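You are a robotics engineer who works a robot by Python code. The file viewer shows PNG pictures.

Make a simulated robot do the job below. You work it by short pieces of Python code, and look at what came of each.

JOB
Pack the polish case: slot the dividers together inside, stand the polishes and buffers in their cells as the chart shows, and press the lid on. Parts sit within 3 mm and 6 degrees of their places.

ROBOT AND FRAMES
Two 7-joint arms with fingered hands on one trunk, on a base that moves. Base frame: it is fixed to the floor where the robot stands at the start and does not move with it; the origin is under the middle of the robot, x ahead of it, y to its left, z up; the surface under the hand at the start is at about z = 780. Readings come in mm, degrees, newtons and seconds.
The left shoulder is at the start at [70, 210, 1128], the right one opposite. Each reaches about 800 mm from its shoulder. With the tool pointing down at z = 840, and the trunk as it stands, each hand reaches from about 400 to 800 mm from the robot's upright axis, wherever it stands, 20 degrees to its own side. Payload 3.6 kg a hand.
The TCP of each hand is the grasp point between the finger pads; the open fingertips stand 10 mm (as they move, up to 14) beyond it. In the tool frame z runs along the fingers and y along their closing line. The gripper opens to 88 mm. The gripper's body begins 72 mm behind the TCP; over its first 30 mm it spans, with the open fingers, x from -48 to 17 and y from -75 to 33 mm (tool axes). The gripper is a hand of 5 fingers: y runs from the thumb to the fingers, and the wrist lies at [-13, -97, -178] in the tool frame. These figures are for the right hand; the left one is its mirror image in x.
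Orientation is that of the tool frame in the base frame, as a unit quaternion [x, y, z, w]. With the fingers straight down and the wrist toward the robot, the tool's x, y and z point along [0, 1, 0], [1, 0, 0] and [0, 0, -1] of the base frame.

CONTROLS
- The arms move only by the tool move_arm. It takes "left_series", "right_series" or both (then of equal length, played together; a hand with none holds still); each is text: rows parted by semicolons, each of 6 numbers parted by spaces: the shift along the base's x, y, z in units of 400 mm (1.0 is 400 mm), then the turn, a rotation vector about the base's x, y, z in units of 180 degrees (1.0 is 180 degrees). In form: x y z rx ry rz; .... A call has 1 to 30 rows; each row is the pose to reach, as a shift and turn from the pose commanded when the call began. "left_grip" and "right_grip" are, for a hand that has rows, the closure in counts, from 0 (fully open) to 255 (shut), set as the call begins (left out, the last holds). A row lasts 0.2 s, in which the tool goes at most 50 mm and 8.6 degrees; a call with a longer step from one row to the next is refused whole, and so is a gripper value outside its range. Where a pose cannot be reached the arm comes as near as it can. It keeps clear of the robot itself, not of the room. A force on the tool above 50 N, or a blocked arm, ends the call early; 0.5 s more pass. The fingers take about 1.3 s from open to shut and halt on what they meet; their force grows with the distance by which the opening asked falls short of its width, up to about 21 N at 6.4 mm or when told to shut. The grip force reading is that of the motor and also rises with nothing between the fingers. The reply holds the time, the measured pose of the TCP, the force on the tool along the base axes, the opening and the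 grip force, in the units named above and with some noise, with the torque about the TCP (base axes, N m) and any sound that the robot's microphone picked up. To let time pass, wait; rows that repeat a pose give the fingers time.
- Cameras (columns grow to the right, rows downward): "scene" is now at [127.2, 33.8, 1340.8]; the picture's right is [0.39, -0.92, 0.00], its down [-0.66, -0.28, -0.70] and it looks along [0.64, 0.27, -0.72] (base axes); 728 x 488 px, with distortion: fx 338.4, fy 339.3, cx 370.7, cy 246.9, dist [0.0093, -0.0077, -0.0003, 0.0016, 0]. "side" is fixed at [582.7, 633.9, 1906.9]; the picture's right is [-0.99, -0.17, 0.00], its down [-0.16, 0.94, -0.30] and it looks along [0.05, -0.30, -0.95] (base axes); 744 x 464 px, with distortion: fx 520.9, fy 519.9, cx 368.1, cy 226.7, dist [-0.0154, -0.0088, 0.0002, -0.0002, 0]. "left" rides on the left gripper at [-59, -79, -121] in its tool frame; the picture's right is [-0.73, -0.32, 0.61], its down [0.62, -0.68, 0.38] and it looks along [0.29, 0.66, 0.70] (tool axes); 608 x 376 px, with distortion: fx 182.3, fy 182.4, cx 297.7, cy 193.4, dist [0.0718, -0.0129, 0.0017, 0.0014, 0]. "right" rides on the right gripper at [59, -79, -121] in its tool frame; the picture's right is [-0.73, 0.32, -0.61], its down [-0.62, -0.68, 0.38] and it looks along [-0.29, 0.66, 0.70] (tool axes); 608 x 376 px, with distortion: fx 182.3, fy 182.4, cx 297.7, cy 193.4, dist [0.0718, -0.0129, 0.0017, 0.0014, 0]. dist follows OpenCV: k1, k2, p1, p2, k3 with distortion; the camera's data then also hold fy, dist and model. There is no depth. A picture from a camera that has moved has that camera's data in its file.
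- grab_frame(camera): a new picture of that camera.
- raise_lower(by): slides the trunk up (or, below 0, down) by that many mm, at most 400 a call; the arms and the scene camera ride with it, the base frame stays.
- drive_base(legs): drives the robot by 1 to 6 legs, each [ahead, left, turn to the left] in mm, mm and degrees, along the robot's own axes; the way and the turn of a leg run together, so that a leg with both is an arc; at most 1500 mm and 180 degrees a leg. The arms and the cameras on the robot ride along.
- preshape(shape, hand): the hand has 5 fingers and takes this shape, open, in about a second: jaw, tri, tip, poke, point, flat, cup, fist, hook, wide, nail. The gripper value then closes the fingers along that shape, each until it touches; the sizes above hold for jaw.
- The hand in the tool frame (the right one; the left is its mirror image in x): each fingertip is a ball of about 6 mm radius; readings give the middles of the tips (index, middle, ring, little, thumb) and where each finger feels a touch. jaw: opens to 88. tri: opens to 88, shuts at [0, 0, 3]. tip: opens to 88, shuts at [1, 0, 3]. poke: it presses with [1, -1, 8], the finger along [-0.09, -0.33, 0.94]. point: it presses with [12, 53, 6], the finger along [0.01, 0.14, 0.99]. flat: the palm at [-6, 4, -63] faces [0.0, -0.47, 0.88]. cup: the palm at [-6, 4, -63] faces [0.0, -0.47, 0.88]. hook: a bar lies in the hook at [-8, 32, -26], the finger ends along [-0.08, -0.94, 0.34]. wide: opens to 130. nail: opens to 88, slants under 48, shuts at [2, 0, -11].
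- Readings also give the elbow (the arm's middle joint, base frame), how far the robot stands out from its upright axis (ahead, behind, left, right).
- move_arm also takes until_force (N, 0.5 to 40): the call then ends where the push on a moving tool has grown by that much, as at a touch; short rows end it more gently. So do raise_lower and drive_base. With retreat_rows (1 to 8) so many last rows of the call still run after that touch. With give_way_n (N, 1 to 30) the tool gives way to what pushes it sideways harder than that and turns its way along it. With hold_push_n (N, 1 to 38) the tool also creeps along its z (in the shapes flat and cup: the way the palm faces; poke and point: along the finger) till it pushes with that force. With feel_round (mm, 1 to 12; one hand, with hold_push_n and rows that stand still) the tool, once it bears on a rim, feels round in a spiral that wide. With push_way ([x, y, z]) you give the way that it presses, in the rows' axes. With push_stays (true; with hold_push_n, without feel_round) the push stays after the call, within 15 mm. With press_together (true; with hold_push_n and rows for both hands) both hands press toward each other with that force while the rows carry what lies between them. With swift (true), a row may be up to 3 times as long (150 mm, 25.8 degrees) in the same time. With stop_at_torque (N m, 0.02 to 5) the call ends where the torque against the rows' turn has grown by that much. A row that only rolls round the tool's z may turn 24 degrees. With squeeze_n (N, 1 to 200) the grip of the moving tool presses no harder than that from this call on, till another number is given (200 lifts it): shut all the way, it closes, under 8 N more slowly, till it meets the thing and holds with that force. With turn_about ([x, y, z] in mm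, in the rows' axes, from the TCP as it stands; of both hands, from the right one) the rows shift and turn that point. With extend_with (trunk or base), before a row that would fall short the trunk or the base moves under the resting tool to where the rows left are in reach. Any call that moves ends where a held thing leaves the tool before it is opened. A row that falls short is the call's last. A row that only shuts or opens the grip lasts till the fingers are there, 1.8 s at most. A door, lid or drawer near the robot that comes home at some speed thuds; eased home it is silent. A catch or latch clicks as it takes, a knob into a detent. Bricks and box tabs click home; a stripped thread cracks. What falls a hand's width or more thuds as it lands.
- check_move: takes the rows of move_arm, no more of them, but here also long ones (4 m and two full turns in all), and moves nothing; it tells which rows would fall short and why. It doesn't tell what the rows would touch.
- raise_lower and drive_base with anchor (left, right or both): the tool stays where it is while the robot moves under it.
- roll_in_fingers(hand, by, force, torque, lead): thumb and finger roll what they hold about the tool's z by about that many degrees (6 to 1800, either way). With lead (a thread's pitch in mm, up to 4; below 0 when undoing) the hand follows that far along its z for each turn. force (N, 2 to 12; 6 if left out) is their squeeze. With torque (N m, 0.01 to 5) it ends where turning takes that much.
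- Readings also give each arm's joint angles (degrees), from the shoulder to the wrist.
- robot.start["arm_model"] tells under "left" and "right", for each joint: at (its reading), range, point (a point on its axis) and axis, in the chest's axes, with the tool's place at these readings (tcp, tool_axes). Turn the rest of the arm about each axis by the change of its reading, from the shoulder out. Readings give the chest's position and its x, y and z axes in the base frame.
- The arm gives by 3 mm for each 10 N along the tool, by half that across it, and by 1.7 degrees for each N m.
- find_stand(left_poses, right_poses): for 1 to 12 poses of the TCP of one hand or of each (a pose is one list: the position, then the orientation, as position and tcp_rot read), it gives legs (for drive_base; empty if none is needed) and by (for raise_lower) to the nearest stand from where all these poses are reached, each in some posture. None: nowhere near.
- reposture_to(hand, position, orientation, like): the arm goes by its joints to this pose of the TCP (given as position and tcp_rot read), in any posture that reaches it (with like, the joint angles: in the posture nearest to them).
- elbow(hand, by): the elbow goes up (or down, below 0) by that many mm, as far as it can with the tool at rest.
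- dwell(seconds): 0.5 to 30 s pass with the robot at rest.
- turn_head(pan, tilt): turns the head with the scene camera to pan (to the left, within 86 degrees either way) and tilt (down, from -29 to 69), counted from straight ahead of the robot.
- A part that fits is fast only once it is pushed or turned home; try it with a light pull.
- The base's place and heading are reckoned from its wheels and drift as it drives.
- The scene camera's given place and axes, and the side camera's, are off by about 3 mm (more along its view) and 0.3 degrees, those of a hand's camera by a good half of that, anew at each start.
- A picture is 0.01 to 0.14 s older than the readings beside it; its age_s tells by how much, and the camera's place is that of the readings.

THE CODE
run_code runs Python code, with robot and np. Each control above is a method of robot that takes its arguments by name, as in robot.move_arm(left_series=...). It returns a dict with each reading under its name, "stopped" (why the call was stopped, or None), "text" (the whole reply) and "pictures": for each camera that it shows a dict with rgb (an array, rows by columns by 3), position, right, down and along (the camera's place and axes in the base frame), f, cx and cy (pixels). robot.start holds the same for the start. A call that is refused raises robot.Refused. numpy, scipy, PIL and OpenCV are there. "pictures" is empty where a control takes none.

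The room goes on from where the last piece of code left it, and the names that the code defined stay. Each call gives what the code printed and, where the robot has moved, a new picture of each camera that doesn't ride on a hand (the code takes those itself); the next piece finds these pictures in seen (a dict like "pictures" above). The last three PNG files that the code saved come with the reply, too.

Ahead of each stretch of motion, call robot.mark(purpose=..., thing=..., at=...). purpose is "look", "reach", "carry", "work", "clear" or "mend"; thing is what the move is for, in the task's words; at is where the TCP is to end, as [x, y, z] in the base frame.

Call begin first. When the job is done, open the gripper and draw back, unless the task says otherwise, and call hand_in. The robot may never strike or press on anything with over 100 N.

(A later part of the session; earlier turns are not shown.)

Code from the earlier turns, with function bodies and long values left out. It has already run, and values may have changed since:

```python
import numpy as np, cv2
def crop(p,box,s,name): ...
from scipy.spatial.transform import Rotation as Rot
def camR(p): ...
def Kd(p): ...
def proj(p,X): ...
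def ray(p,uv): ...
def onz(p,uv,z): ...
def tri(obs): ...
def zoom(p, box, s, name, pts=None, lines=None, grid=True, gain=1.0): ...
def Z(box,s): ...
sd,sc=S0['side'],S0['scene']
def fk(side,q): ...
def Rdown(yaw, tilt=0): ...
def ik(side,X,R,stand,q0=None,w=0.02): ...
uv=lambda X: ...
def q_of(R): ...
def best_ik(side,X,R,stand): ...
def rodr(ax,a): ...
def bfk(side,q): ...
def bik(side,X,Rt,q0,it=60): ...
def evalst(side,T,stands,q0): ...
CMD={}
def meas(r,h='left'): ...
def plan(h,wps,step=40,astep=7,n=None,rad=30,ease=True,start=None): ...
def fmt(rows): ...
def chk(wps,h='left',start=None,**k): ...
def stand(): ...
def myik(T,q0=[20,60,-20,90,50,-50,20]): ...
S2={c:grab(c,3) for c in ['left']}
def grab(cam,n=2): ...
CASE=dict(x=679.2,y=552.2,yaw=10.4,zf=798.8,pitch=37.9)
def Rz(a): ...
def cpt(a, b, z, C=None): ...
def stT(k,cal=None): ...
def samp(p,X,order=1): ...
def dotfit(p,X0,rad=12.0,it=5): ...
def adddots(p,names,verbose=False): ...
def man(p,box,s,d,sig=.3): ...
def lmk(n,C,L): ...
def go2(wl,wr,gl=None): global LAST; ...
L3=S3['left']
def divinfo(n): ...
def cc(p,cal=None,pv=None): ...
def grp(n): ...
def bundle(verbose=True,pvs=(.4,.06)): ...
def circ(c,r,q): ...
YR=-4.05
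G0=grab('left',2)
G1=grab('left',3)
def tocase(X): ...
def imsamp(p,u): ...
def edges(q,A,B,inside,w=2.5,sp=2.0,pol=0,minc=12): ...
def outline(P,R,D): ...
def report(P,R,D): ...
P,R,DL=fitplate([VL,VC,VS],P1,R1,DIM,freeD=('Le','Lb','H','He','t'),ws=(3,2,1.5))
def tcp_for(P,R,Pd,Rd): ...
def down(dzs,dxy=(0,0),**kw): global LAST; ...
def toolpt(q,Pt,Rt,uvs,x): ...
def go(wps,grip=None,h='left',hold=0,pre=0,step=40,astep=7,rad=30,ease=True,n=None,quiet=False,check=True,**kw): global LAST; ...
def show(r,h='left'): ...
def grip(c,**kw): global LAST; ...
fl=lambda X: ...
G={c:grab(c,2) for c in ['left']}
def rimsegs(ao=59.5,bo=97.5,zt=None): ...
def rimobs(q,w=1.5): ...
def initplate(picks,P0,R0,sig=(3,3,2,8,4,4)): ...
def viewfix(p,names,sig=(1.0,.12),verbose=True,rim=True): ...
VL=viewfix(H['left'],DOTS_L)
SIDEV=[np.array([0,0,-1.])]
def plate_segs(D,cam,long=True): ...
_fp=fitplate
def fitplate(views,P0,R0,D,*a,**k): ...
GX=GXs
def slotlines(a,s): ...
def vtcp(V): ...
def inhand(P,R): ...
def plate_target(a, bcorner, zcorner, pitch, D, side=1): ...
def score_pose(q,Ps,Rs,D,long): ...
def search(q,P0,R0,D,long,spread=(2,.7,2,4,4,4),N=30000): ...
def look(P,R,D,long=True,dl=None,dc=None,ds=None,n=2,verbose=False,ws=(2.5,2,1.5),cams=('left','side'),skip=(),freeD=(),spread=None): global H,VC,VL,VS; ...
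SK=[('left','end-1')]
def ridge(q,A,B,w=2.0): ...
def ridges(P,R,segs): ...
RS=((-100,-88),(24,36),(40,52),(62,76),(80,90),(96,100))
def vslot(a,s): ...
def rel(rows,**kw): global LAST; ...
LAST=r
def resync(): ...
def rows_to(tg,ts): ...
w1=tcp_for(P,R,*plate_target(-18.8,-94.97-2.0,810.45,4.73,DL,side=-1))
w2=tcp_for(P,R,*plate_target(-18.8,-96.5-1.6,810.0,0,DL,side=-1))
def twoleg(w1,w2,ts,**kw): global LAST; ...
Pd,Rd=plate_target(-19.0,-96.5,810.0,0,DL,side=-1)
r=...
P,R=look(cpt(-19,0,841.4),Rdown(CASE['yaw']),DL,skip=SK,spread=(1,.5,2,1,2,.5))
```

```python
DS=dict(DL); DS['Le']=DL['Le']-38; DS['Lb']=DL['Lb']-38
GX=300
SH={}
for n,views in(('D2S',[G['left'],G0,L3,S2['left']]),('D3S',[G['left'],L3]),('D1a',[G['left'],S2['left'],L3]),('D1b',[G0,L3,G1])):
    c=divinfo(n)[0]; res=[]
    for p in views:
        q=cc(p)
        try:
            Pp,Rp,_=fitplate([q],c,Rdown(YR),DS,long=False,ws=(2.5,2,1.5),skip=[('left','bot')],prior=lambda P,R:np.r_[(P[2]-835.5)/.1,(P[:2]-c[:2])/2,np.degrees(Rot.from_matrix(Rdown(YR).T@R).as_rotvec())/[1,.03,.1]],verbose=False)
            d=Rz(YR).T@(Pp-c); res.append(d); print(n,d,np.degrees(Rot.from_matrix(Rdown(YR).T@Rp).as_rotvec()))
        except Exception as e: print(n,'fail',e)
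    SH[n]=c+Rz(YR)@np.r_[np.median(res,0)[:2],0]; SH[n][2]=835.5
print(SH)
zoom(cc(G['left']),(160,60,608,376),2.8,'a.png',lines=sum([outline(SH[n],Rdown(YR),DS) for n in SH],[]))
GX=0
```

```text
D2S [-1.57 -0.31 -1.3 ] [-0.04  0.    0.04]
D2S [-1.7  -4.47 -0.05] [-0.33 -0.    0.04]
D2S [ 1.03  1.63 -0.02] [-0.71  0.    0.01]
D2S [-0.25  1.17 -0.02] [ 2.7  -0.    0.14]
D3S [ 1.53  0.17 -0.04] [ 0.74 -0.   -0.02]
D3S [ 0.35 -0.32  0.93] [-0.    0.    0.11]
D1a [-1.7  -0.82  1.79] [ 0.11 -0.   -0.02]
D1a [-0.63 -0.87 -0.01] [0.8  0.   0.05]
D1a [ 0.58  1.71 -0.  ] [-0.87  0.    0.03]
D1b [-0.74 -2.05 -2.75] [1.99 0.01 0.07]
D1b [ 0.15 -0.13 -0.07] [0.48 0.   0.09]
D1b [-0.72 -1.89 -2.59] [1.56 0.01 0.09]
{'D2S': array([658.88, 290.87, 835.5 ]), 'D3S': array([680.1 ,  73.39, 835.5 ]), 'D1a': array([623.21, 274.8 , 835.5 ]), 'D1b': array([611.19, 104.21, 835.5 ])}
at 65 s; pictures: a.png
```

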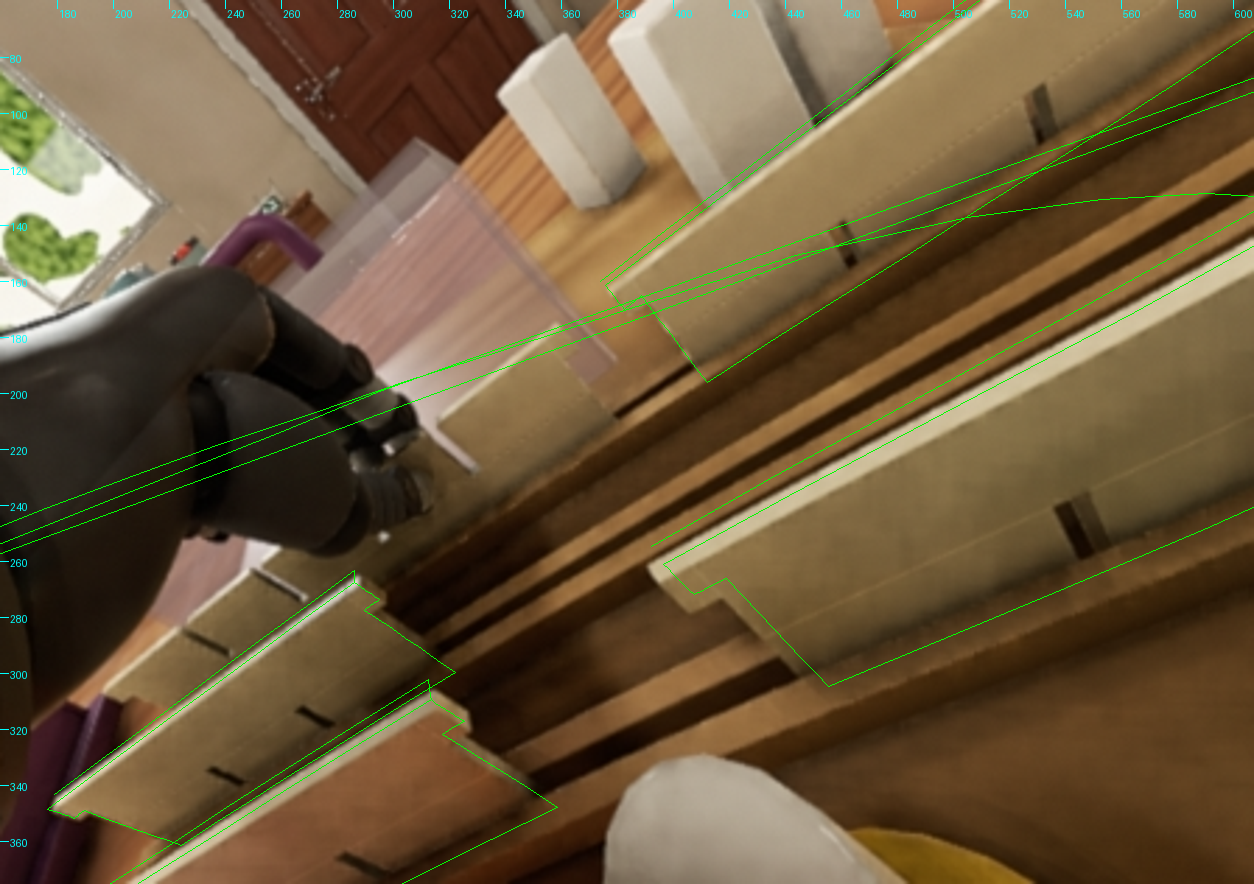

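```python
SH={n:divinfo(n)[0] for n in('D2S','D3S','D1a','D1b')}
def grasp_pose(n,tilt,depth=8.5,du=-0.5):
    Rg=Rdown(YR,tilt); return SH[n]+Rz(YR)@[du,0,-depth]-3*Rg[:,2],Rg
Tg,Rg=grasp_pose('D2S',-5); p0=CMD['left'][0]
robot.mark(purpose='clear',thing='second long divider',at=fl(p0+[0,0,40]))
wp=[(p0+[0,0,62],None,30),(Tg+[0,0,66],Rg,35),(Tg,Rg)]
chk(wp)
grip(218)
robot.mark(purpose='reach',thing='short divider',at=fl(Tg))
r=go(wp,hold=1)
G={'left':grab('left',1),'side':grab('side',2)}
zoom(cc(G['left']),(160,100,480,376),3.6,'a.png',lines=outline(SH['D2S'],Rdown(YR),DS))
zoom(G['side'],(285,285,375,410),8,'b.png')
```

```text
11 every row is in reach
left fingertips at the last pose, as now bent (base frame): [[663.0, 283.0, 825.0], [665.0, 299.0, 827.0], [652.0, 311.0, 883.0], [651.0, 321.0, 888.0], [654.0, 291.0, 826.0]]
t 66.8 stop None | pos [667.4 507.5 833.5] err [ 0.46 -0.49  1.31] rerr [ 0.57 -0.13  0.22] | F [0.44, -0.02, 0.06] T [0.02, -0.02, 0.01] w 10.5 g 0.0 | q [83.9, 56.4, -117.4, 109.5, 28.2, -64.8, 90.4]
    tips [[-7.9, 13.0, 4.7], [7.1, 11.5, 3.4], [21.3, -6.7, -48.4], [30.3, -7.4, -52.9], [-0.5, -12.6, 3.9]]
t 69.6 stop None | pos [657.8 289.7 829.6] err [-1.2  -0.73 -0.42] rerr [ 0.72 -0.14  0.35] | F [0.5, 0.1, -0.9] T [-0.01, -0.01, 0.02] w 10.5 g 0.1 | q [78.4, 33.3, -112.6, 109.8, 23.5, -66.4, 98.0]
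at 70 s; pictures: scene, side, a.png, b.png
```

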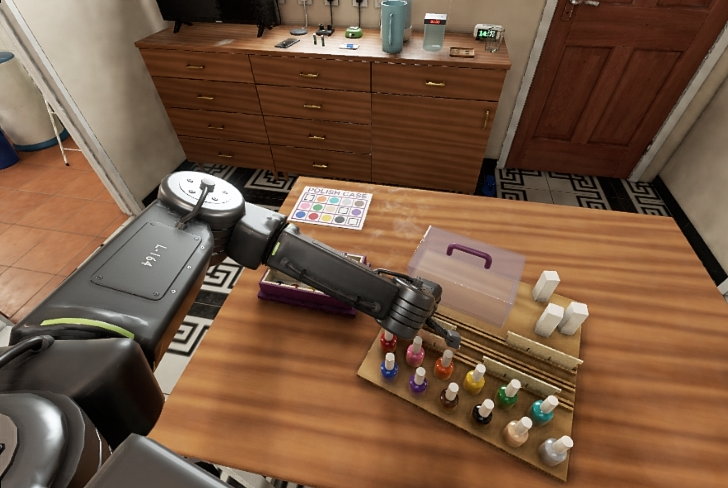

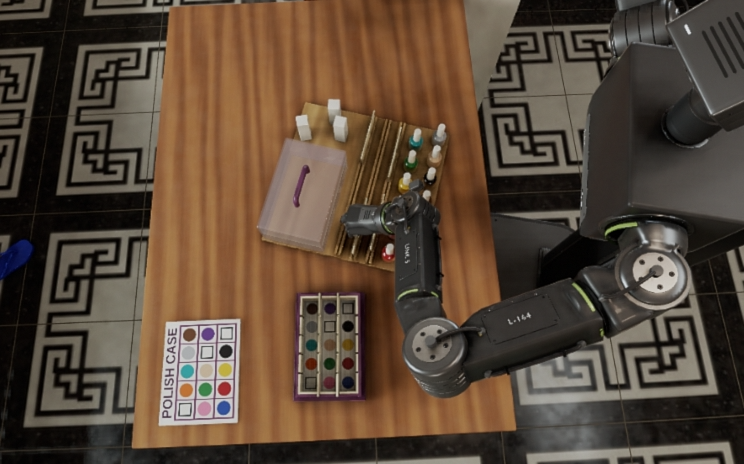

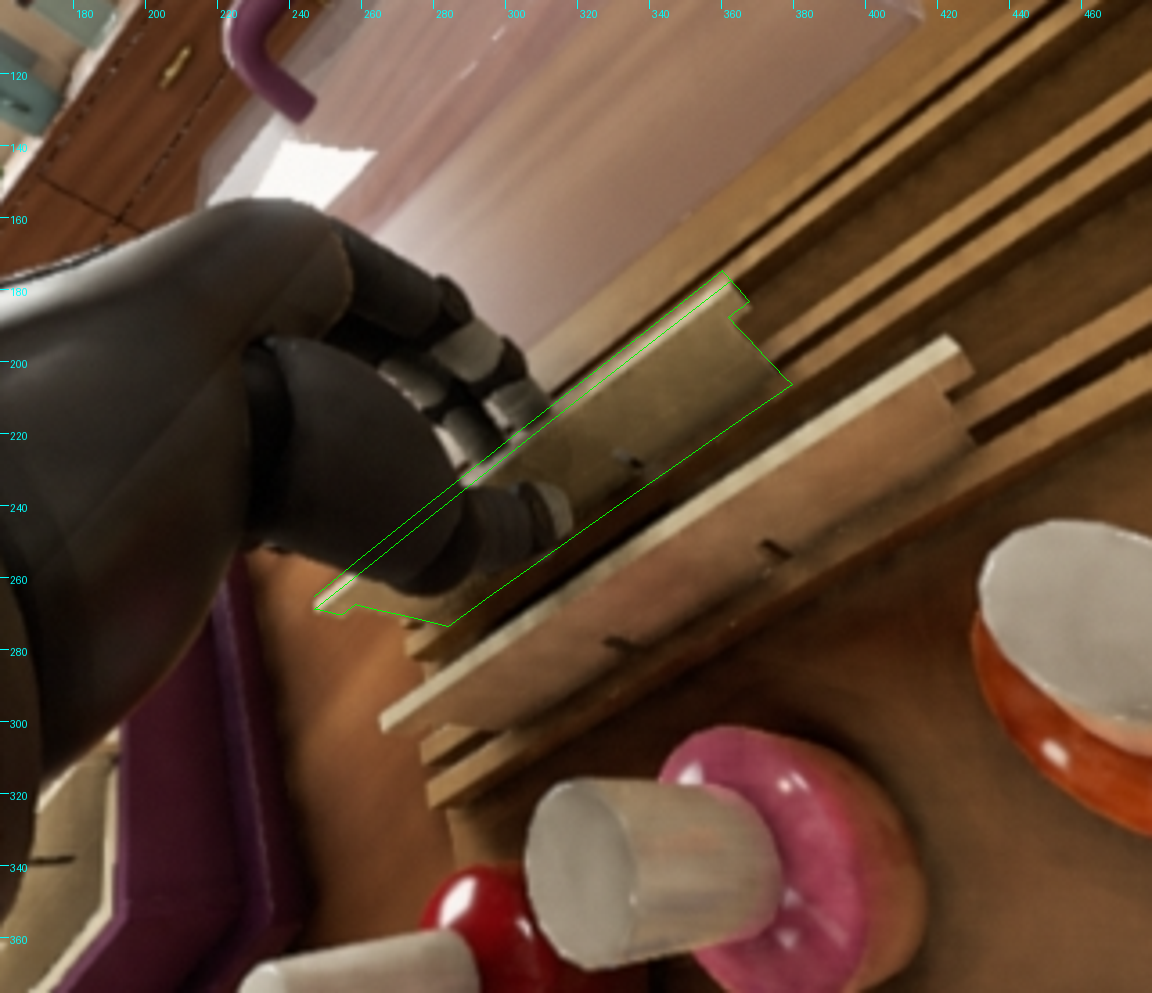

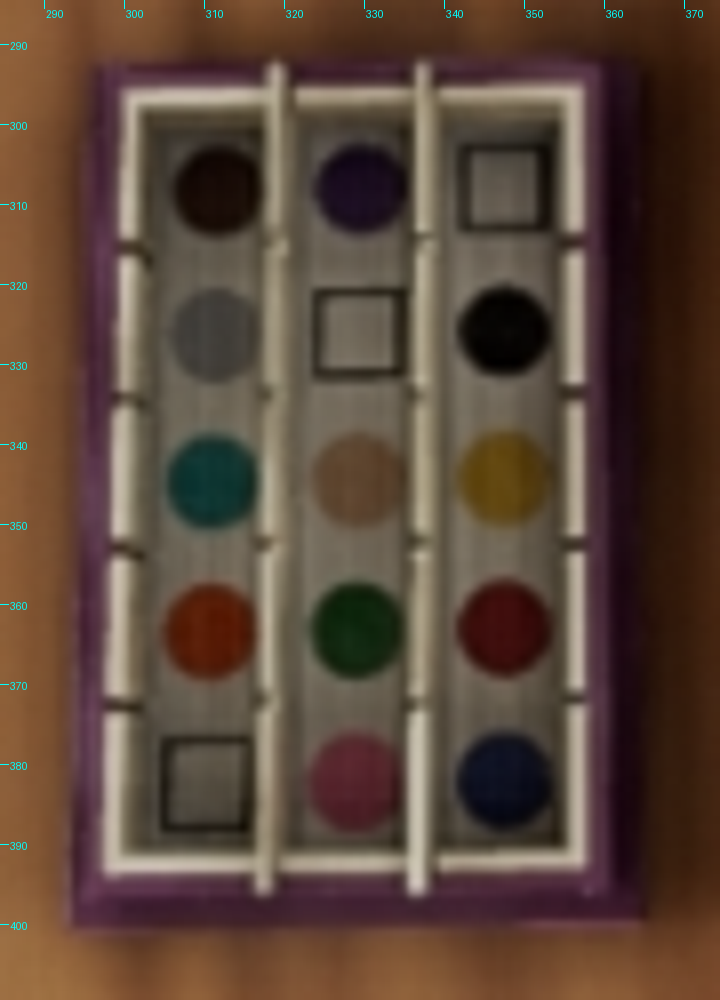

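```python
p0,R0=CMD['left']; CMD['left']=(p0+[-.5,-.5,0],Rot.from_rotvec(np.radians([.55,-.1,.25])).as_matrix()@R0)
r=grip(255,squeeze_n=16)
YOFF=-90; GX=0; YS=CASE['yaw']-90
def carry_short(b,tilt=-6,zh=885):
    T=cpt(0,b,zh); p0,R0=CMD['left']; Rh=Rdown(YS,tilt)
    robot.mark(purpose='carry',thing='short divider',at=fl(cpt(0,b,835)))
    wp=[(p0+[0,0,98],R0,30),(T+[0,0,40],Rh,25),(T,Rh)]
    r=go(wp,hold=2,astep=7.5); print(r['left_fingertips']); return T
T=carry_short(-57)
H={c:grab(c,2) for c in ['left','scene','side']}
zoom(cc(H['left']),(200,130,480,376),4.4,'a.png',gain=1.2)
zoom(H['scene'],(240,170,400,325),7,'b.png')
zoom(H['side'],(275,275,385,415),8,'c.png')
```

```text
t 70.6 stop None | pos [660.8 289.9 828.4] err [ 2.3  -0.03 -1.62] rerr [ 0.17 -0.04  0.1 ] | F [0.06, 0.17, 0.52] T [0.0, 0.01, 0.0] w 0.1 g 16.7 | q [78.3, 33.4, -112.6, 109.8, 23.4, -66.3, 97.9]
    left_touch [[-7.3, 2.5, 4.3], [7.7, 2.4, 2.7], None, None, [-0.4, -1.3, 1.9]]
    tips [[-7.6, 4.8, 3.7], [8.0, 6.2, 3.0], [20.4, -6.4, -49.3], [30.1, -7.1, -53.8], [0.6, -5.0, 1.7]]
t 74.3 stop None | pos [690.5 492.1 884.4] err [ 1.62 -1.12 -0.6 ] rerr [-0.24  0.29 -0.03] | F [0.04, 0.07, -0.33] T [0.02, -0.04, 0.0] w 0.1 g 16.5 | q [81.9, 57.1, -102.9, 73.9, 137.7, -56.8, -84.4]
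    left_touch [[-7.5, 0.4, 3.8], [8.2, 1.6, 3.0], None, None, [1.5, -0.9, 3.4]]
[[-7.9, 4.1, 3.7], [7.9, 5.6, 3.4], [21.4, -4.2, -54.6], [30.8, -4.4, -58.8], [1.2, -4.8, 1.7]]
at 74 s; pictures: scene, side, a.png, b.png, c.png
```

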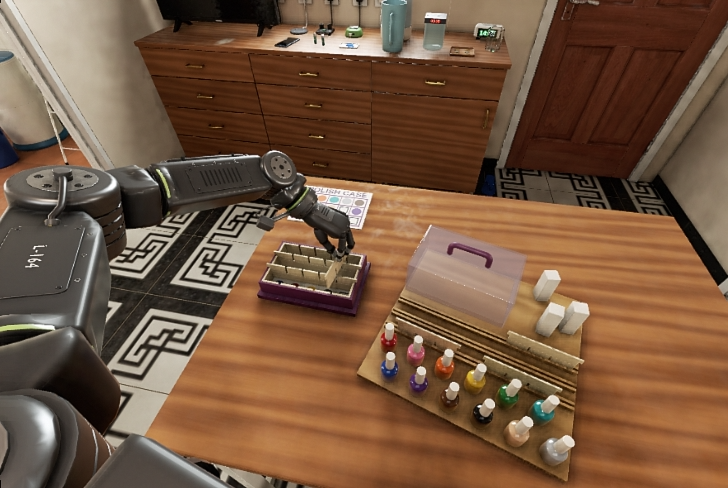

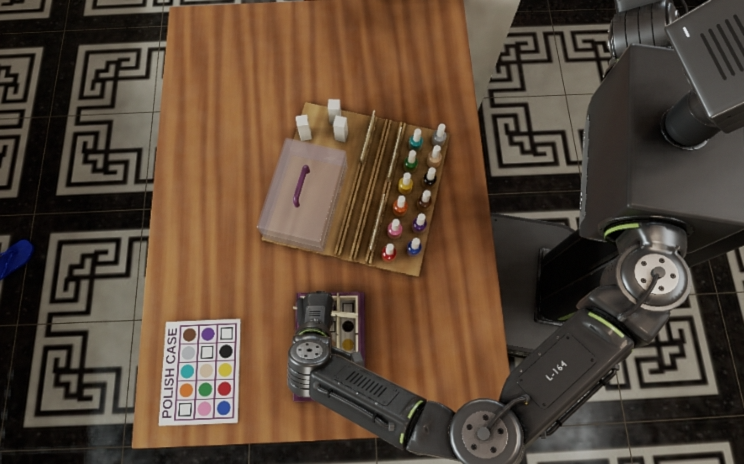

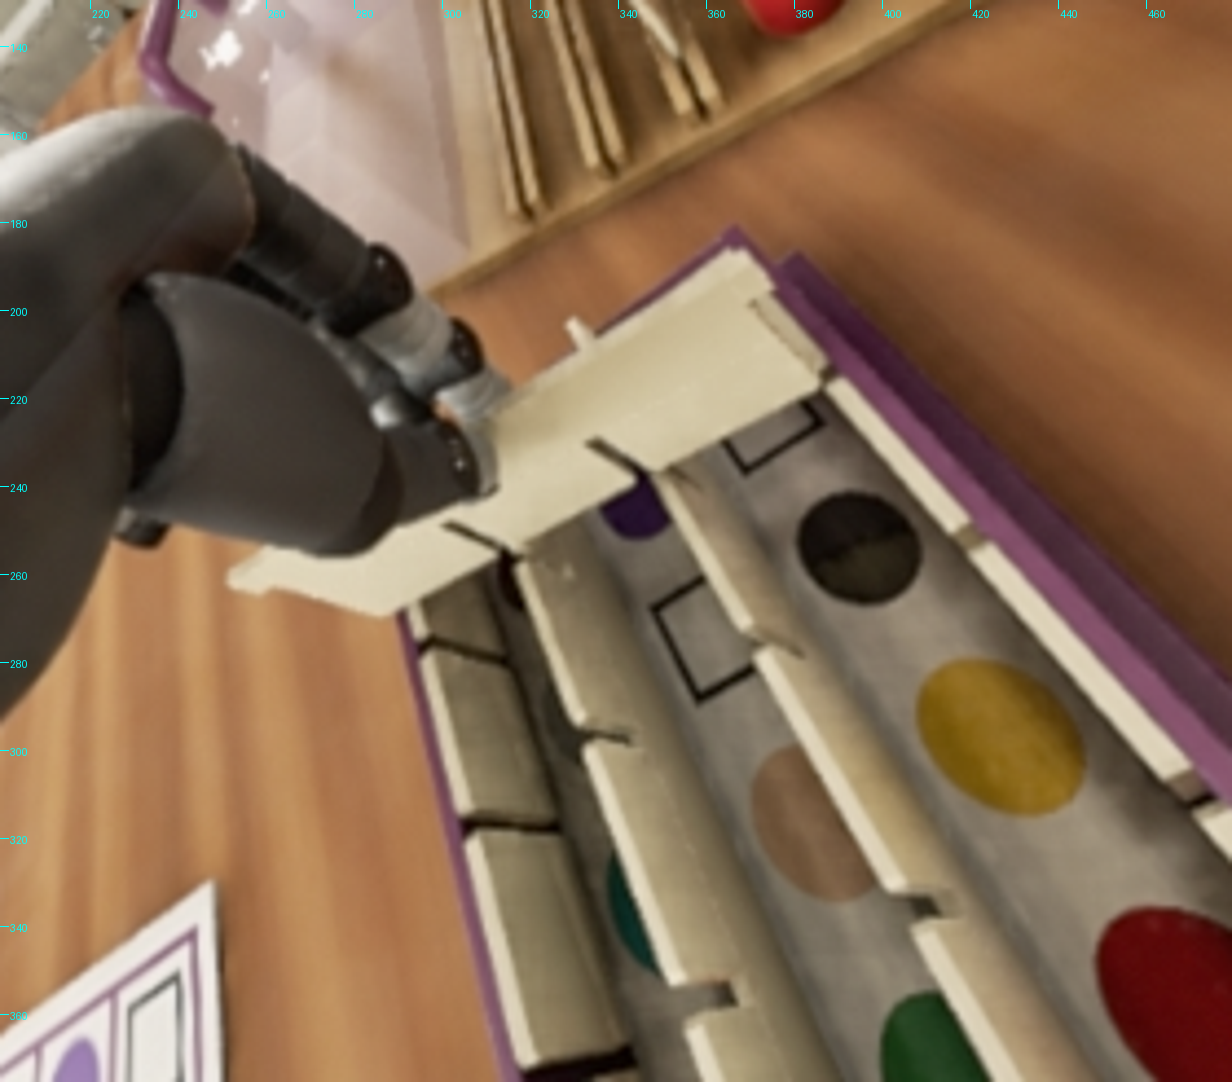

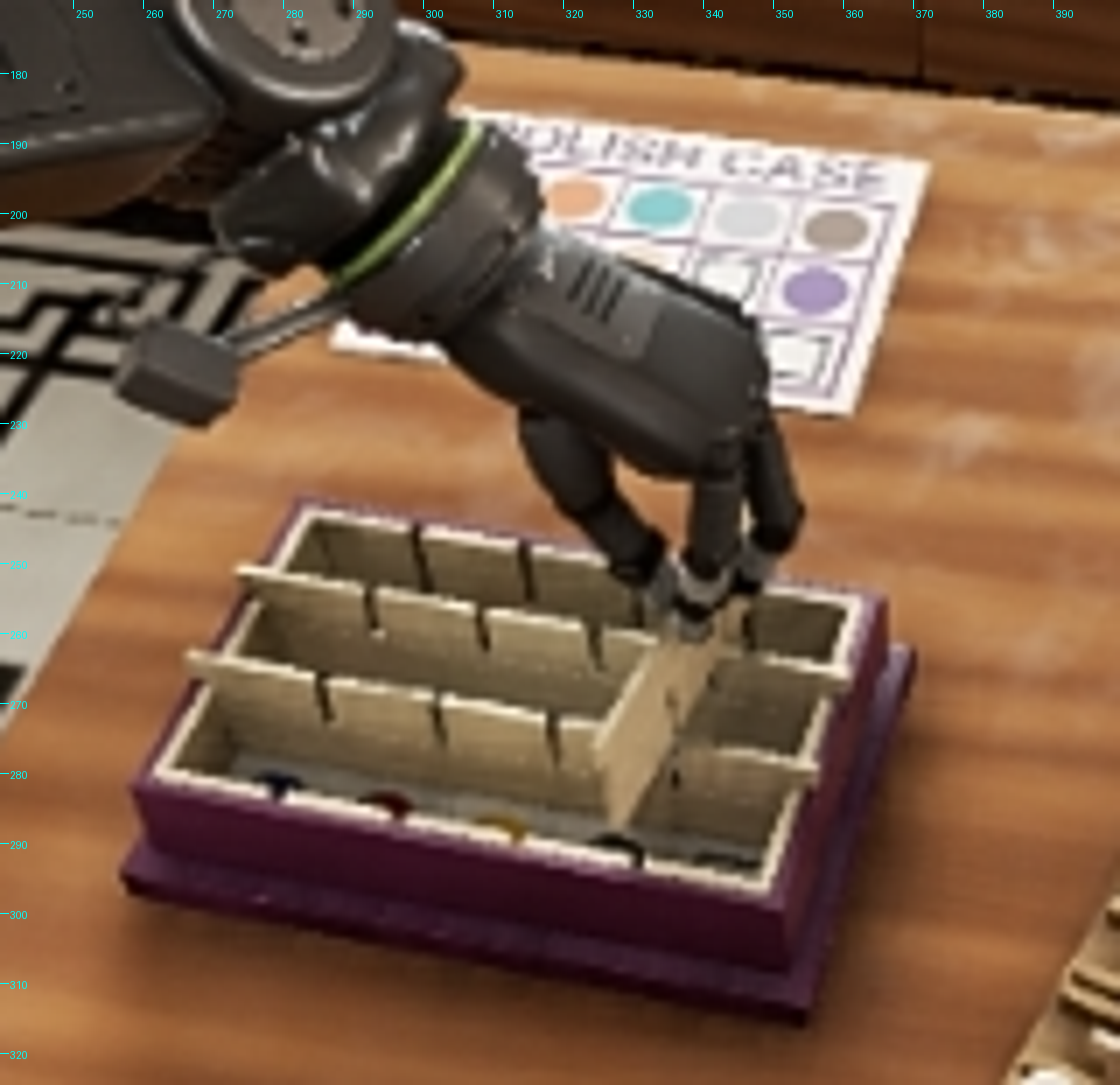

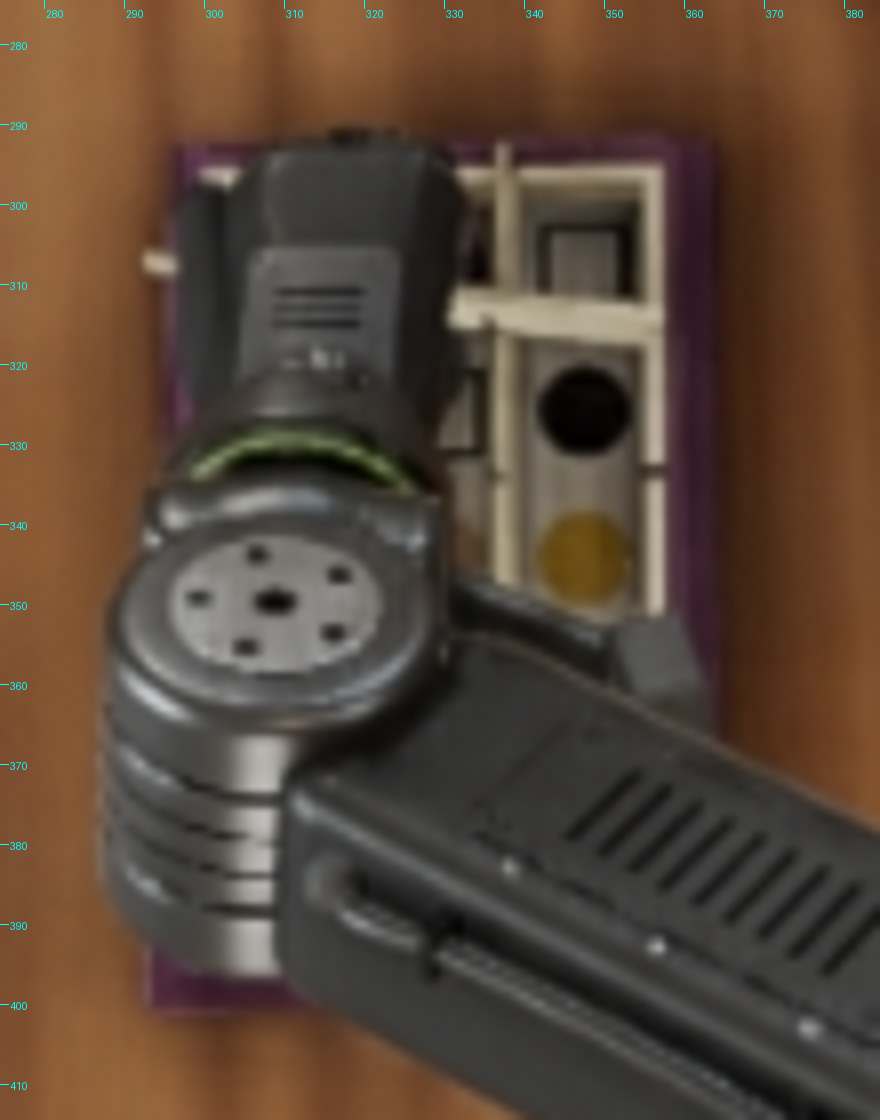

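```python
def plate_segs(D,cam,long=True):
    Le,Lb,Hh,He,t=[D[k] for k in('Le','Lb','H','He','t')]; ex,ey,ez=np.eye(3); S=[]; P_=lambda *a:np.array(a,float)
    if cam=='left':
        for a,b in((-Le+2,-18),(52,Le-2)):
            S.append(('topfar',P_(a,t,0),P_(b,t,0),-ey,1)); S.append(('topnear',P_(a,-t,0),P_(b,-t,0),ey,1))
        for a,b in((-Lb+2,-24),(-14,14),(24,Lb-2)): S.append(('bot',P_(a,-t,Hh),P_(b,-t,Hh),-ez,0))
        for sg in(-1,1):
            S.append(('end%d'%sg,P_(sg*Lb,-t,He+3),P_(sg*Lb,-t,Hh-2),-sg*ex,0))
            S.append(('ear%d'%sg,P_(sg*Le,-t,1.5),P_(sg*Le,-t,He-1.5),-sg*ex,0)); S.append(('earb%d'%sg,P_(sg*(Le-1.2),-t,He),P_(sg*(Lb+1.2),-t,He),-ez,0))
        for xs in(-19,19):
            for sg in(-1,1): S.append(('slot%d'%xs,P_(xs+sg*1.9,-t,24),P_(xs+sg*1.9,-t,38),sg*ex,1))
    if cam=='side':
        c=SIDEV[0]
        for a,b in((-Le+10,-24),(Le-9,Le-2)):
            if c[1]<t: S.append(('topfar',P_(a,t,0),P_(b,t,0),-ey,1))
            if c[1]>-t: S.append(('topnear',P_(a,-t,0),P_(b,-t,0),ey,1))
        if abs(c[1])>25: sg=np.sign(c[1]); S.append(('low',P_(-Lb+6,sg*t,Hh),P_(-26,sg*t,Hh),-sg*ey,1))
        S.append(('tip1',P_(Le,-.3,0),P_(Le,.3,0),-ex,1))
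    if cam=='scene':
        S.append(('topfar',P_(-Le+3,t,0),P_(-18,t,0),-ey,1)); S.append(('topnear',P_(-Le+3,-t,0),P_(-18,-t,0),ey,1))
    return S
DOTS_L=['black','yellow','red','beige']; DOTS_S=['black','yellow']
VL=viewfix(H['left'],DOTS_L); VS=viewfix(H['side'],DOTS_S,sig=(.5,.03)); VC=viewfix(H['scene'],[])
z4=Z((200,130),4.4); z8=Z((275,275),8); z7=Z((240,170),7); Le,Lb,Hh,He=[DS[k] for k in('Le','Lb','H','He')]
P,R=initplate([(VL,(-Lb,-1.5,Hh),z4(825,372)),(VL,(Lb,-1.5,Hh),z4(385,616)),(VL,(Le,-1.5,0),z4(230,585)),(VL,(-Le,-1.5,He),z4(773,291)),(VL,(-Lb,-1.5,He),z4(749,303)),(VS,(Le,0,0),z8(144,260)),(VC,(-Le,0,0),z7(597,745)),(VC,(-Lb,0,Hh),z7(617,828))],cpt(0,-57,890.5),Rdown(YS),sig=(3,3,3,8,8,8))
report(P,R,DS)
P,R,D_=fitplate([VL,VS],P,R,DS,long=False,ws=(2,1.5,1.5),skip=[('left','topnear')]); report(P,R,D_); inhand(P,R)
zoom(VL,(235,170,405,290),7,'a.png',lines=outline(P,R,DS)); zoom(VC,(310,235,365,300),14,'b.png',lines=outline(P,R,DS)); zoom(VS,(285,290,365,330),14,'c.png',lines=outline(P,R,DS))
```

```text
left 1 dots 140 rim pv [-1.46 -1.57  0.19 -0.04  0.    0.11] rms 0.03 0.08
side 2 dots 27 rim pv [ 0.03  0.    0.05  0.   -0.   -0.  ] rms 0.13 0.16
scene 0 dots 62 rim pv [ 0.04 -0.08  0.18  0.01 -0.01 -0.02] rms None 0.12
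init [ 2.62  0.61  4.57 -1.27 -1.51  7.06] res [-0.53  1.34 -0.01 -0.75  0.07  0.66  0.43 -1.14 -0.5  -0.13  0.43  0.07 -0.78 -0.03 -0.19  0.55]
bottom corners (a,b,z):  [[-56.64, -51.3, 843.63], [59.45, -65.71, 840.71], [2.62, -57.61, 885.93]] rot vs ideal (x,y,z tool) [-1.27 -1.51  7.06]
in tool [ 1.22 -0.62 -1.61] [ 4.92 -1.56  6.96] {'Le': 63.53, 'Lb': 58.51, 'H': 43.78, 'He': 8.7, 't': 1.68}
   left topfar 25 med 0.01 mad 0.20
   left topfar 3 med -0.07 mad 0.00
   left bot 18 med -0.00 mad 0.05
   left bot 13 med -0.02 mad 0.10
   left bot 13 med -0.02 mad 0.10
   left end-1 10 med 0.02 mad 0.05
   left ear-1 2 med -0.98 mad 0.15
   left earb-1 2 med 0.10 mad 0.00
   left end1 11 med -0.01 mad 0.10
   left ear1 2 med 0.04 mad 0.05
   left earb1 2 med -0.03 mad 0.00
   left slot-19 4 med -0.19 mad 0.00
   left slot-19 4 med -0.31 mad 0.00
   left slot19 4 med -0.10 mad 0.05
   left slot19 4 med -0.50 mad 0.00
   side topfar 9 med 0.00 mad 0.10
   side topfar 2 med 0.36 mad 0.15
   side low 8 med -0.05 mad 0.10
   side tip1 2 med -0.19 mad 0.00
   left topfar 25 med -0.01 mad 0.20
   left topfar 3 med -0.12 mad 0.10
   left bot 18 med -0.00 mad 0.05
   left bot 13 med 0.00 mad 0.10
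   left bot 13 med 0.01 mad 0.10
   left end-1 10 med -0.01 mad 0.10
   left ear-1 2 med -0.97 mad 0.15
   left earb-1 2 med 0.11 mad 0.00
   left end1 11 med -0.00 mad 0.10
   left ear1 2 med 0.05 mad 0.05
   left earb1 2 med -0.08 mad 0.00
   left slot-19 4 med -0.20 mad 0.00
   left slot-19 4 med -0.30 mad 0.00
   left slot19 4 med -0.10 mad 0.05
   left slot19 4 med -0.50 mad 0.00
   side topfar 9 med 0.00 mad 0.10
   side topfar 2 med 0.40 mad 0.10
   side low 8 med -0.05 mad 0.10
   side tip1 2 med -0.20 mad 0.00
bottom corners (a,b,z):  [[-56.0, -49.96, 843.68], [60.07, -64.59, 841.06], [2.94, -57.99, 886.14]] rot vs ideal (x,y,z tool) [ 0.85 -1.23  7.19]
in tool [ 1.53 -0.22 -1.78] [ 7.05 -1.29  7.11] {'Le': 63.53, 'Lb': 58.51, 'H': 43.78, 'He': 8.7, 't': 1.68}
vision tcp-cmd [ 1.77 -1.68 -0.48] [-0.11  0.04 -0.02] | plate in hand [ 1.49 -0.81 -1.72] [ 6.95 -1.56  7.1 ]
at 74 s; pictures: a.png, b.png, c.png
```

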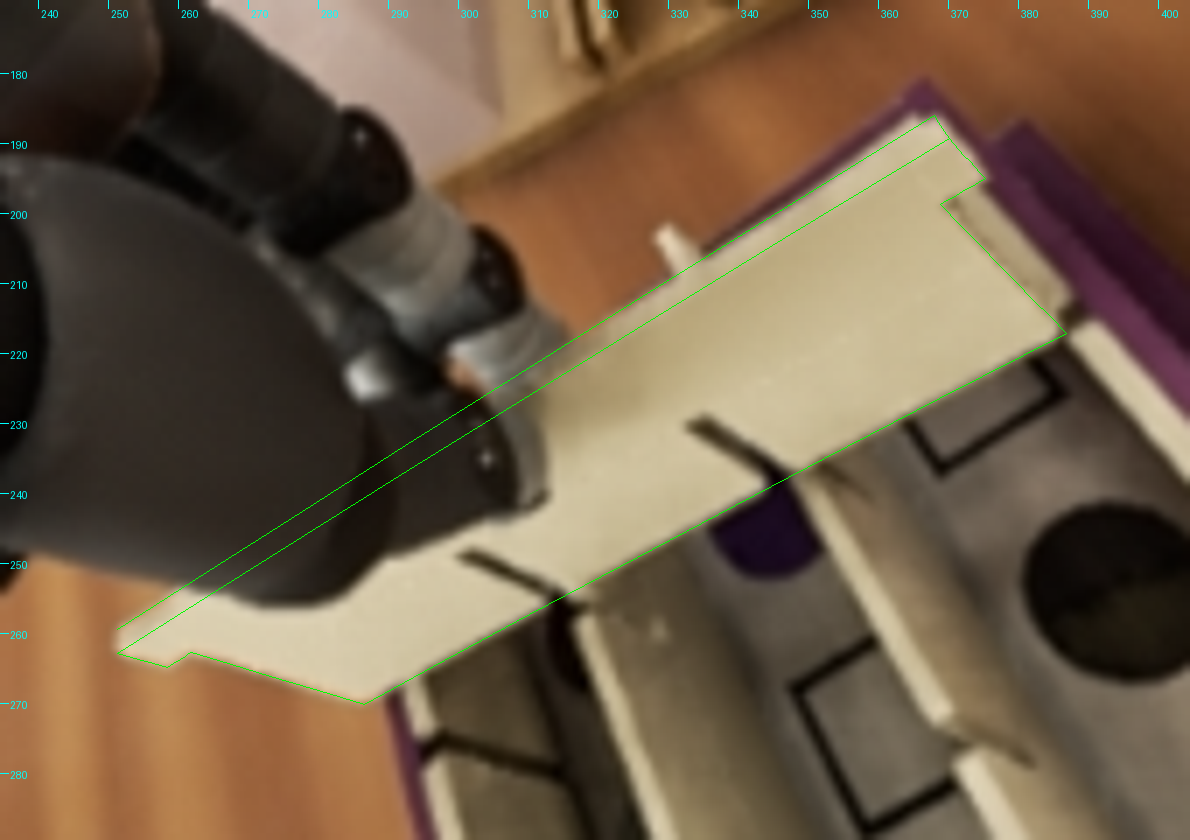

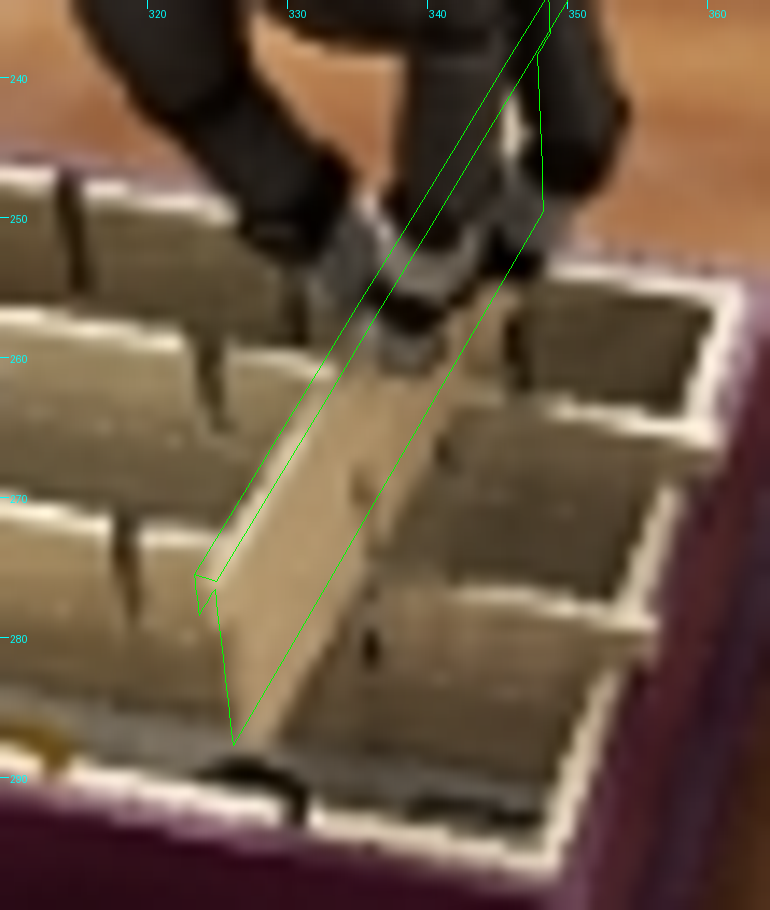

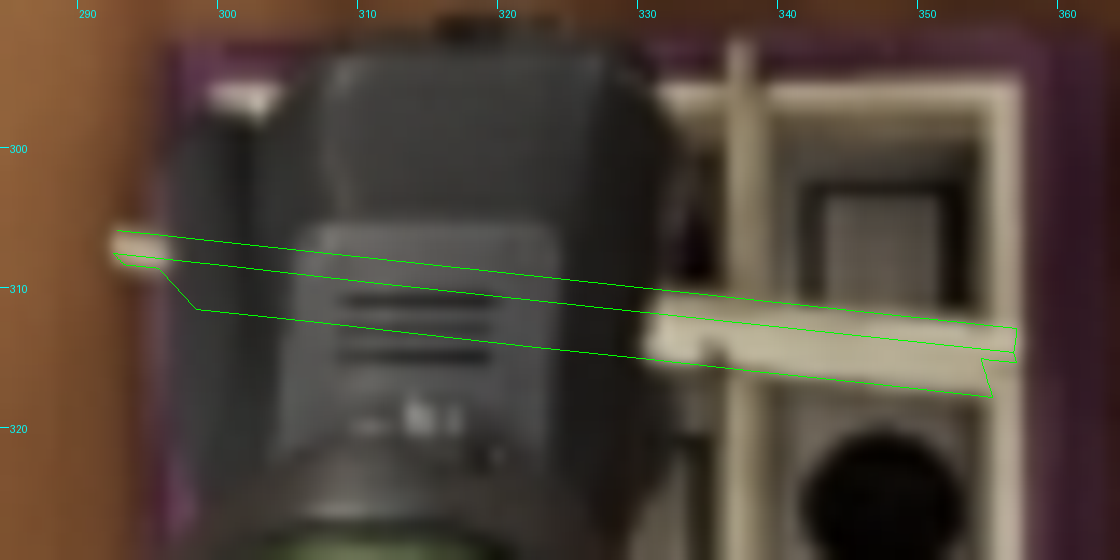

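```python
_ps3=plate_segs
def plate_segs(D,cam,long=True):
    if cam!='scene': return _ps3(D,cam,long)
    Le,Lb,Hh,He,t=[D[k] for k in('Le','Lb','H','He','t')]; ex,ey,ez=np.eye(3); P_=lambda *a:np.array(a,float)
    return [('topnear',P_(-Le+8,-t,0),P_(-22,-t,0),ey,1),('topfar',P_(-Le+3,t,0),P_(-18,t,0),-ey,1),('botfar',P_(-Lb+3,t,Hh),P_(-24,t,Hh),-ez,1),('botfar2',P_(-14,t,Hh),P_(14,t,Hh),-ez,1),('endn',P_(-Lb,-t,He+4),P_(-Lb,-t,Hh-4),ey,0)]
def outline(P,R,D,far=False):
    Le,Lb,Hh,He,t=[D[k] for k in('Le','Lb','H','He','t')]
    o=np.array([[-Le,-t,0],[Le,-t,0],[Le,-t,He],[Lb,-t,He],[Lb,-t,Hh],[-Lb,-t,Hh],[-Lb,-t,He],[-Le,-t,He],[-Le,-t,0],[-Le,t,0],[Le,t,0]])
    if far: o[:,1]*=-1
    return [P+o@R.T]
SKS=[('left','topnear'),('left','ear-1')]
P,R,D_=_fp([VL,VS,VC],P,R,DS,long=False,ws=(2.5,2,1.5),skip=SKS); report(P,R,D_); inhand(P,R)
zoom(VC,(310,235,365,300),14,'b.png',lines=outline(P,R,DS,True))
# thumb outline from the side
Pt,Rt=vtcp(VL)
for x in(0,-3): print(x,toolpt(VC,Pt,Rt,[z7(560,440),z7(578,500),z7(636,565),z7(660,605)],x).round(1).tolist())
zoom(VC,(300,215,360,270),16,'c.png',gain=1.8,lines=[Pt+np.array([[0,y,z] for z in(-70,10)])@Rt.T for y in(-10,-20,-30,-40)]+[Pt+np.array([[0,y,z] for y in(0,-45)])@Rt.T for z in(0,-20,-40,-60)])
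```

```text
left topfar 26 med -0.03 mad 0.16
   left topfar 3 med -0.08 mad 0.00
   left bot 18 med 0.01 mad 0.01
   left bot 13 med -0.01 mad 0.09
   left bot 13 med -0.01 mad 0.09
   left end-1 10 med 0.01 mad 0.06
   left earb-1 2 med 0.14 mad 0.00
   left end1 10 med -0.00 mad 0.10
   left ear1 2 med -0.11 mad 0.00
   left earb1 2 med -0.02 mad 0.00
   left slot-19 4 med -0.28 mad 0.00
   left slot-19 4 med -0.22 mad 0.00
   left slot19 4 med -0.19 mad 0.05
   left slot19 4 med -0.51 mad 0.00
   side topfar 9 med 0.30 mad 0.10
   side topfar 2 med 0.41 mad 0.10
   side low 8 med -0.26 mad 0.10
   side tip1 2 med -0.24 mad 0.05
   scene topnear 8 med 0.03 mad 0.05
   scene topfar 10 med -0.03 mad 0.05
   scene botfar 8 med -0.13 mad 0.05
   scene botfar2 7 med -0.08 mad 0.10
   scene endn 5 med 0.18 mad 0.20
bottom corners (a,b,z):  [[-55.79, -50.55, 842.71], [60.35, -64.69, 840.84], [2.89, -58.41, 885.55]] rot vs ideal (x,y,z tool) [ 0.98 -0.86  6.95]
in tool [ 1.49  0.13 -1.15] [ 7.18 -0.9   6.89] {'Le': 63.53, 'Lb': 58.51, 'H': 43.78, 'He': 8.7, 't': 1.68}
vision tcp-cmd [ 1.77 -1.68 -0.48] [-0.11  0.04 -0.02] | plate in hand [ 1.45 -0.45 -1.08] [ 7.07 -1.17  6.88]
0 [[0.0, -27.2, -59.9], [0.0, -26.8, -36.7], [0.0, -14.1, -11.8], [0.0, -9.8, 4.5]]
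-3 [[-3.0, -25.5, -62.8], [-3.0, -25.1, -39.8], [-3.0, -12.5, -15.0], [-3.0, -8.2, 1.2]]
at 74 s; pictures: b.png, c.png
```

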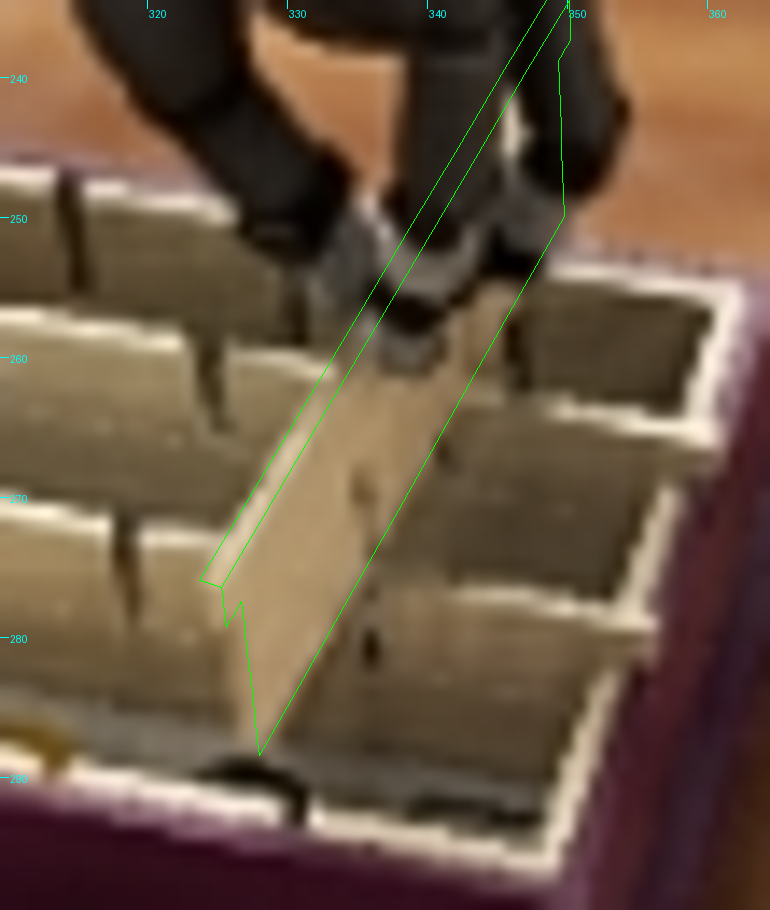

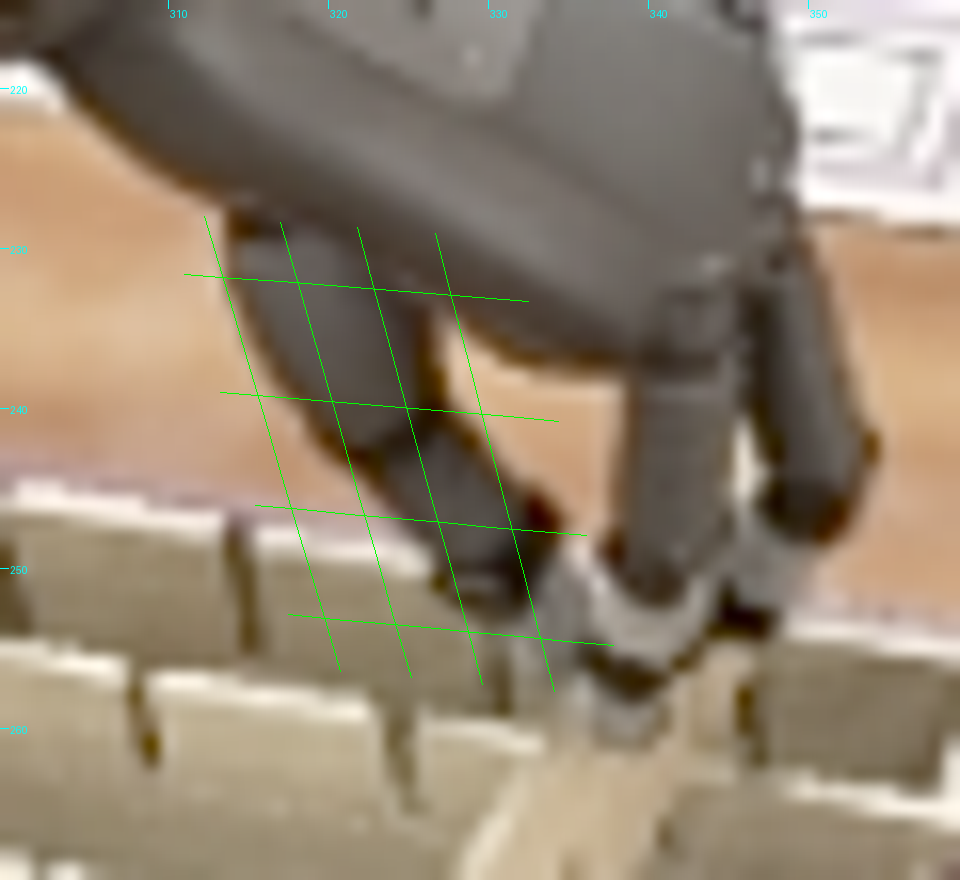

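```python
B=-57
def short_target(b,zb,a=0): return cpt(a,b,zb+DS['H']),Rdown(YS)
Pd,Rd=short_target(B,843.3); p0,R0=CMD['left']
r=go([(p0+[0,0,2.2],R0,1),tcp_for(P,R,Pd,Rd)],step=4,astep=3.5,hold=2); print(r['left_fingertips'])
def looks(Pd,Rd,spread=(1,.7,1.5,2,2,2),verbose=False,skip=SKS):
    global H,VL,VC,VS
    H={c:grab(c,2) for c in ['left','scene','side']}
    VL=viewfix(H['left'],DOTS_L); VC=viewfix(H['scene'],[]); VS=viewfix(H['side'],DOTS_S,sig=(.3,.02))
    P,R=search(VL,Pd,Rd,DS,False,spread) if spread is not None else (Pd,Rd)
    P,R,D=fitplate([VL,VS,VC],P,R,DS,False,ws=(2.5,2,1.5),verbose=False,skip=skip); P,R,D=fitplate([VL,VS,VC],P,R,DS,False,ws=(1.5,),verbose=verbose,skip=skip)
    report(P,R,D); inhand(P,R)
    zoom(VL,(235,170,405,290),7,'a.png',lines=outline(P,R,DS))
    u=proj(VC,P)[0].round().astype(int); zoom(VC,(u[0]-28,u[1]-22,u[0]+27,u[1]+43),11,'b.png',lines=outline(P,R,DS,True))
    return P,R
def fitplate(views,P0,R0,D,long=True,**k):
    SIDEV[0]=R0.T@(cc(sd)['position']-P0); return _fp(views,P0,R0,D,long,**k)
print(_fp.__code__.co_firstlineno,_fp is fitplate)
P,R=looks(Pd,Rd,verbose=True)
```

```text
t 75.5 stop None | pos [686.3 493.5 886.6] err [ 0.59 -0.2   0.13] rerr [-0.19  0.2  -0.1 ] | F [-0.02, 0.1, -0.49] T [0.02, 0.0, 0.0] w 0.1 g 16.1 | q [81.9, 60.9, -103.1, 80.0, 136.2, -49.5, -78.4]
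    left_touch [[-2.7, 0.9, 2.9], [7.5, 1.9, 1.7], None, None, [1.7, -2.3, 3.3]]
[[-3.3, 4.1, 3.5], [8.0, 5.3, 3.1], [21.4, -4.2, -54.6], [30.8, -4.4, -58.8], [2.2, -5.0, 2.7]]
53 False
left 2 dots 114 rim pv [-0.59 -0.12  0.24  0.02 -0.02  0.07] rms 0.03 0.12
scene 0 dots 65 rim pv [ 0.01 -0.09  0.15  0.02  0.01 -0.03] rms None 0.13
side 1 dots 60 rim pv [ 0.   -0.02  0.01 -0.    0.    0.  ] rms 0.0 0.18
search [ 1.96 -0.52 -0.41 -1.38  1.33 -4.06] 12.06
   left topfar 26 med 0.00 mad 0.00
   left topfar 4 med 0.00 mad 0.05
   left bot 18 med -0.00 mad 0.10
   left bot 13 med -0.00 mad 0.00
   left bot 14 med -0.00 mad 0.10
   left end-1 10 med -0.14 mad 0.05
   left earb-1 2 med -0.75 mad 0.05
   left end1 10 med -0.01 mad 0.10
   left ear1 2 med -0.06 mad 0.05
   left earb1 2 med -0.00 mad 0.00
   left slot-19 4 med -0.56 mad 0.05
   left slot-19 4 med 0.21 mad 0.05
   left slot19 4 med -0.26 mad 0.10
   left slot19 4 med -0.39 mad 0.00
   side topfar 10 med 0.05 mad 0.05
   side topfar 2 med -0.25 mad 0.05
   side low 8 med -0.00 mad 0.10
   side tip1 2 med -0.51 mad 0.00
   scene topnear 9 med -0.00 mad 0.10
   scene topfar 10 med -0.10 mad 0.05
   scene botfar 8 med 0.00 mad 0.05
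   scene botfar2 6 med 0.10 mad 0.15
   scene endn 5 med 0.20 mad 0.20
bottom corners (a,b,z):  [[-55.09, -63.04, 841.23], [61.25, -51.66, 846.53], [0.98, -56.2, 887.59]] rot vs ideal (x,y,z tool) [-1.64  2.68 -5.54]
in tool [ 3.46  0.46 -0.91] [5.35 1.95 1.43] {'Le': 63.53, 'Lb': 58.51, 'H': 43.78, 'He': 8.7, 't': 1.68}
vision tcp-cmd [ 1.76 -1.29 -0.25] [-0.23  0.02 -0.06] | plate in hand [ 2.67 -0.87 -1.46] [5.44 1.78 1.47]
at 76 s; pictures: scene, side, a.png, b.png
```

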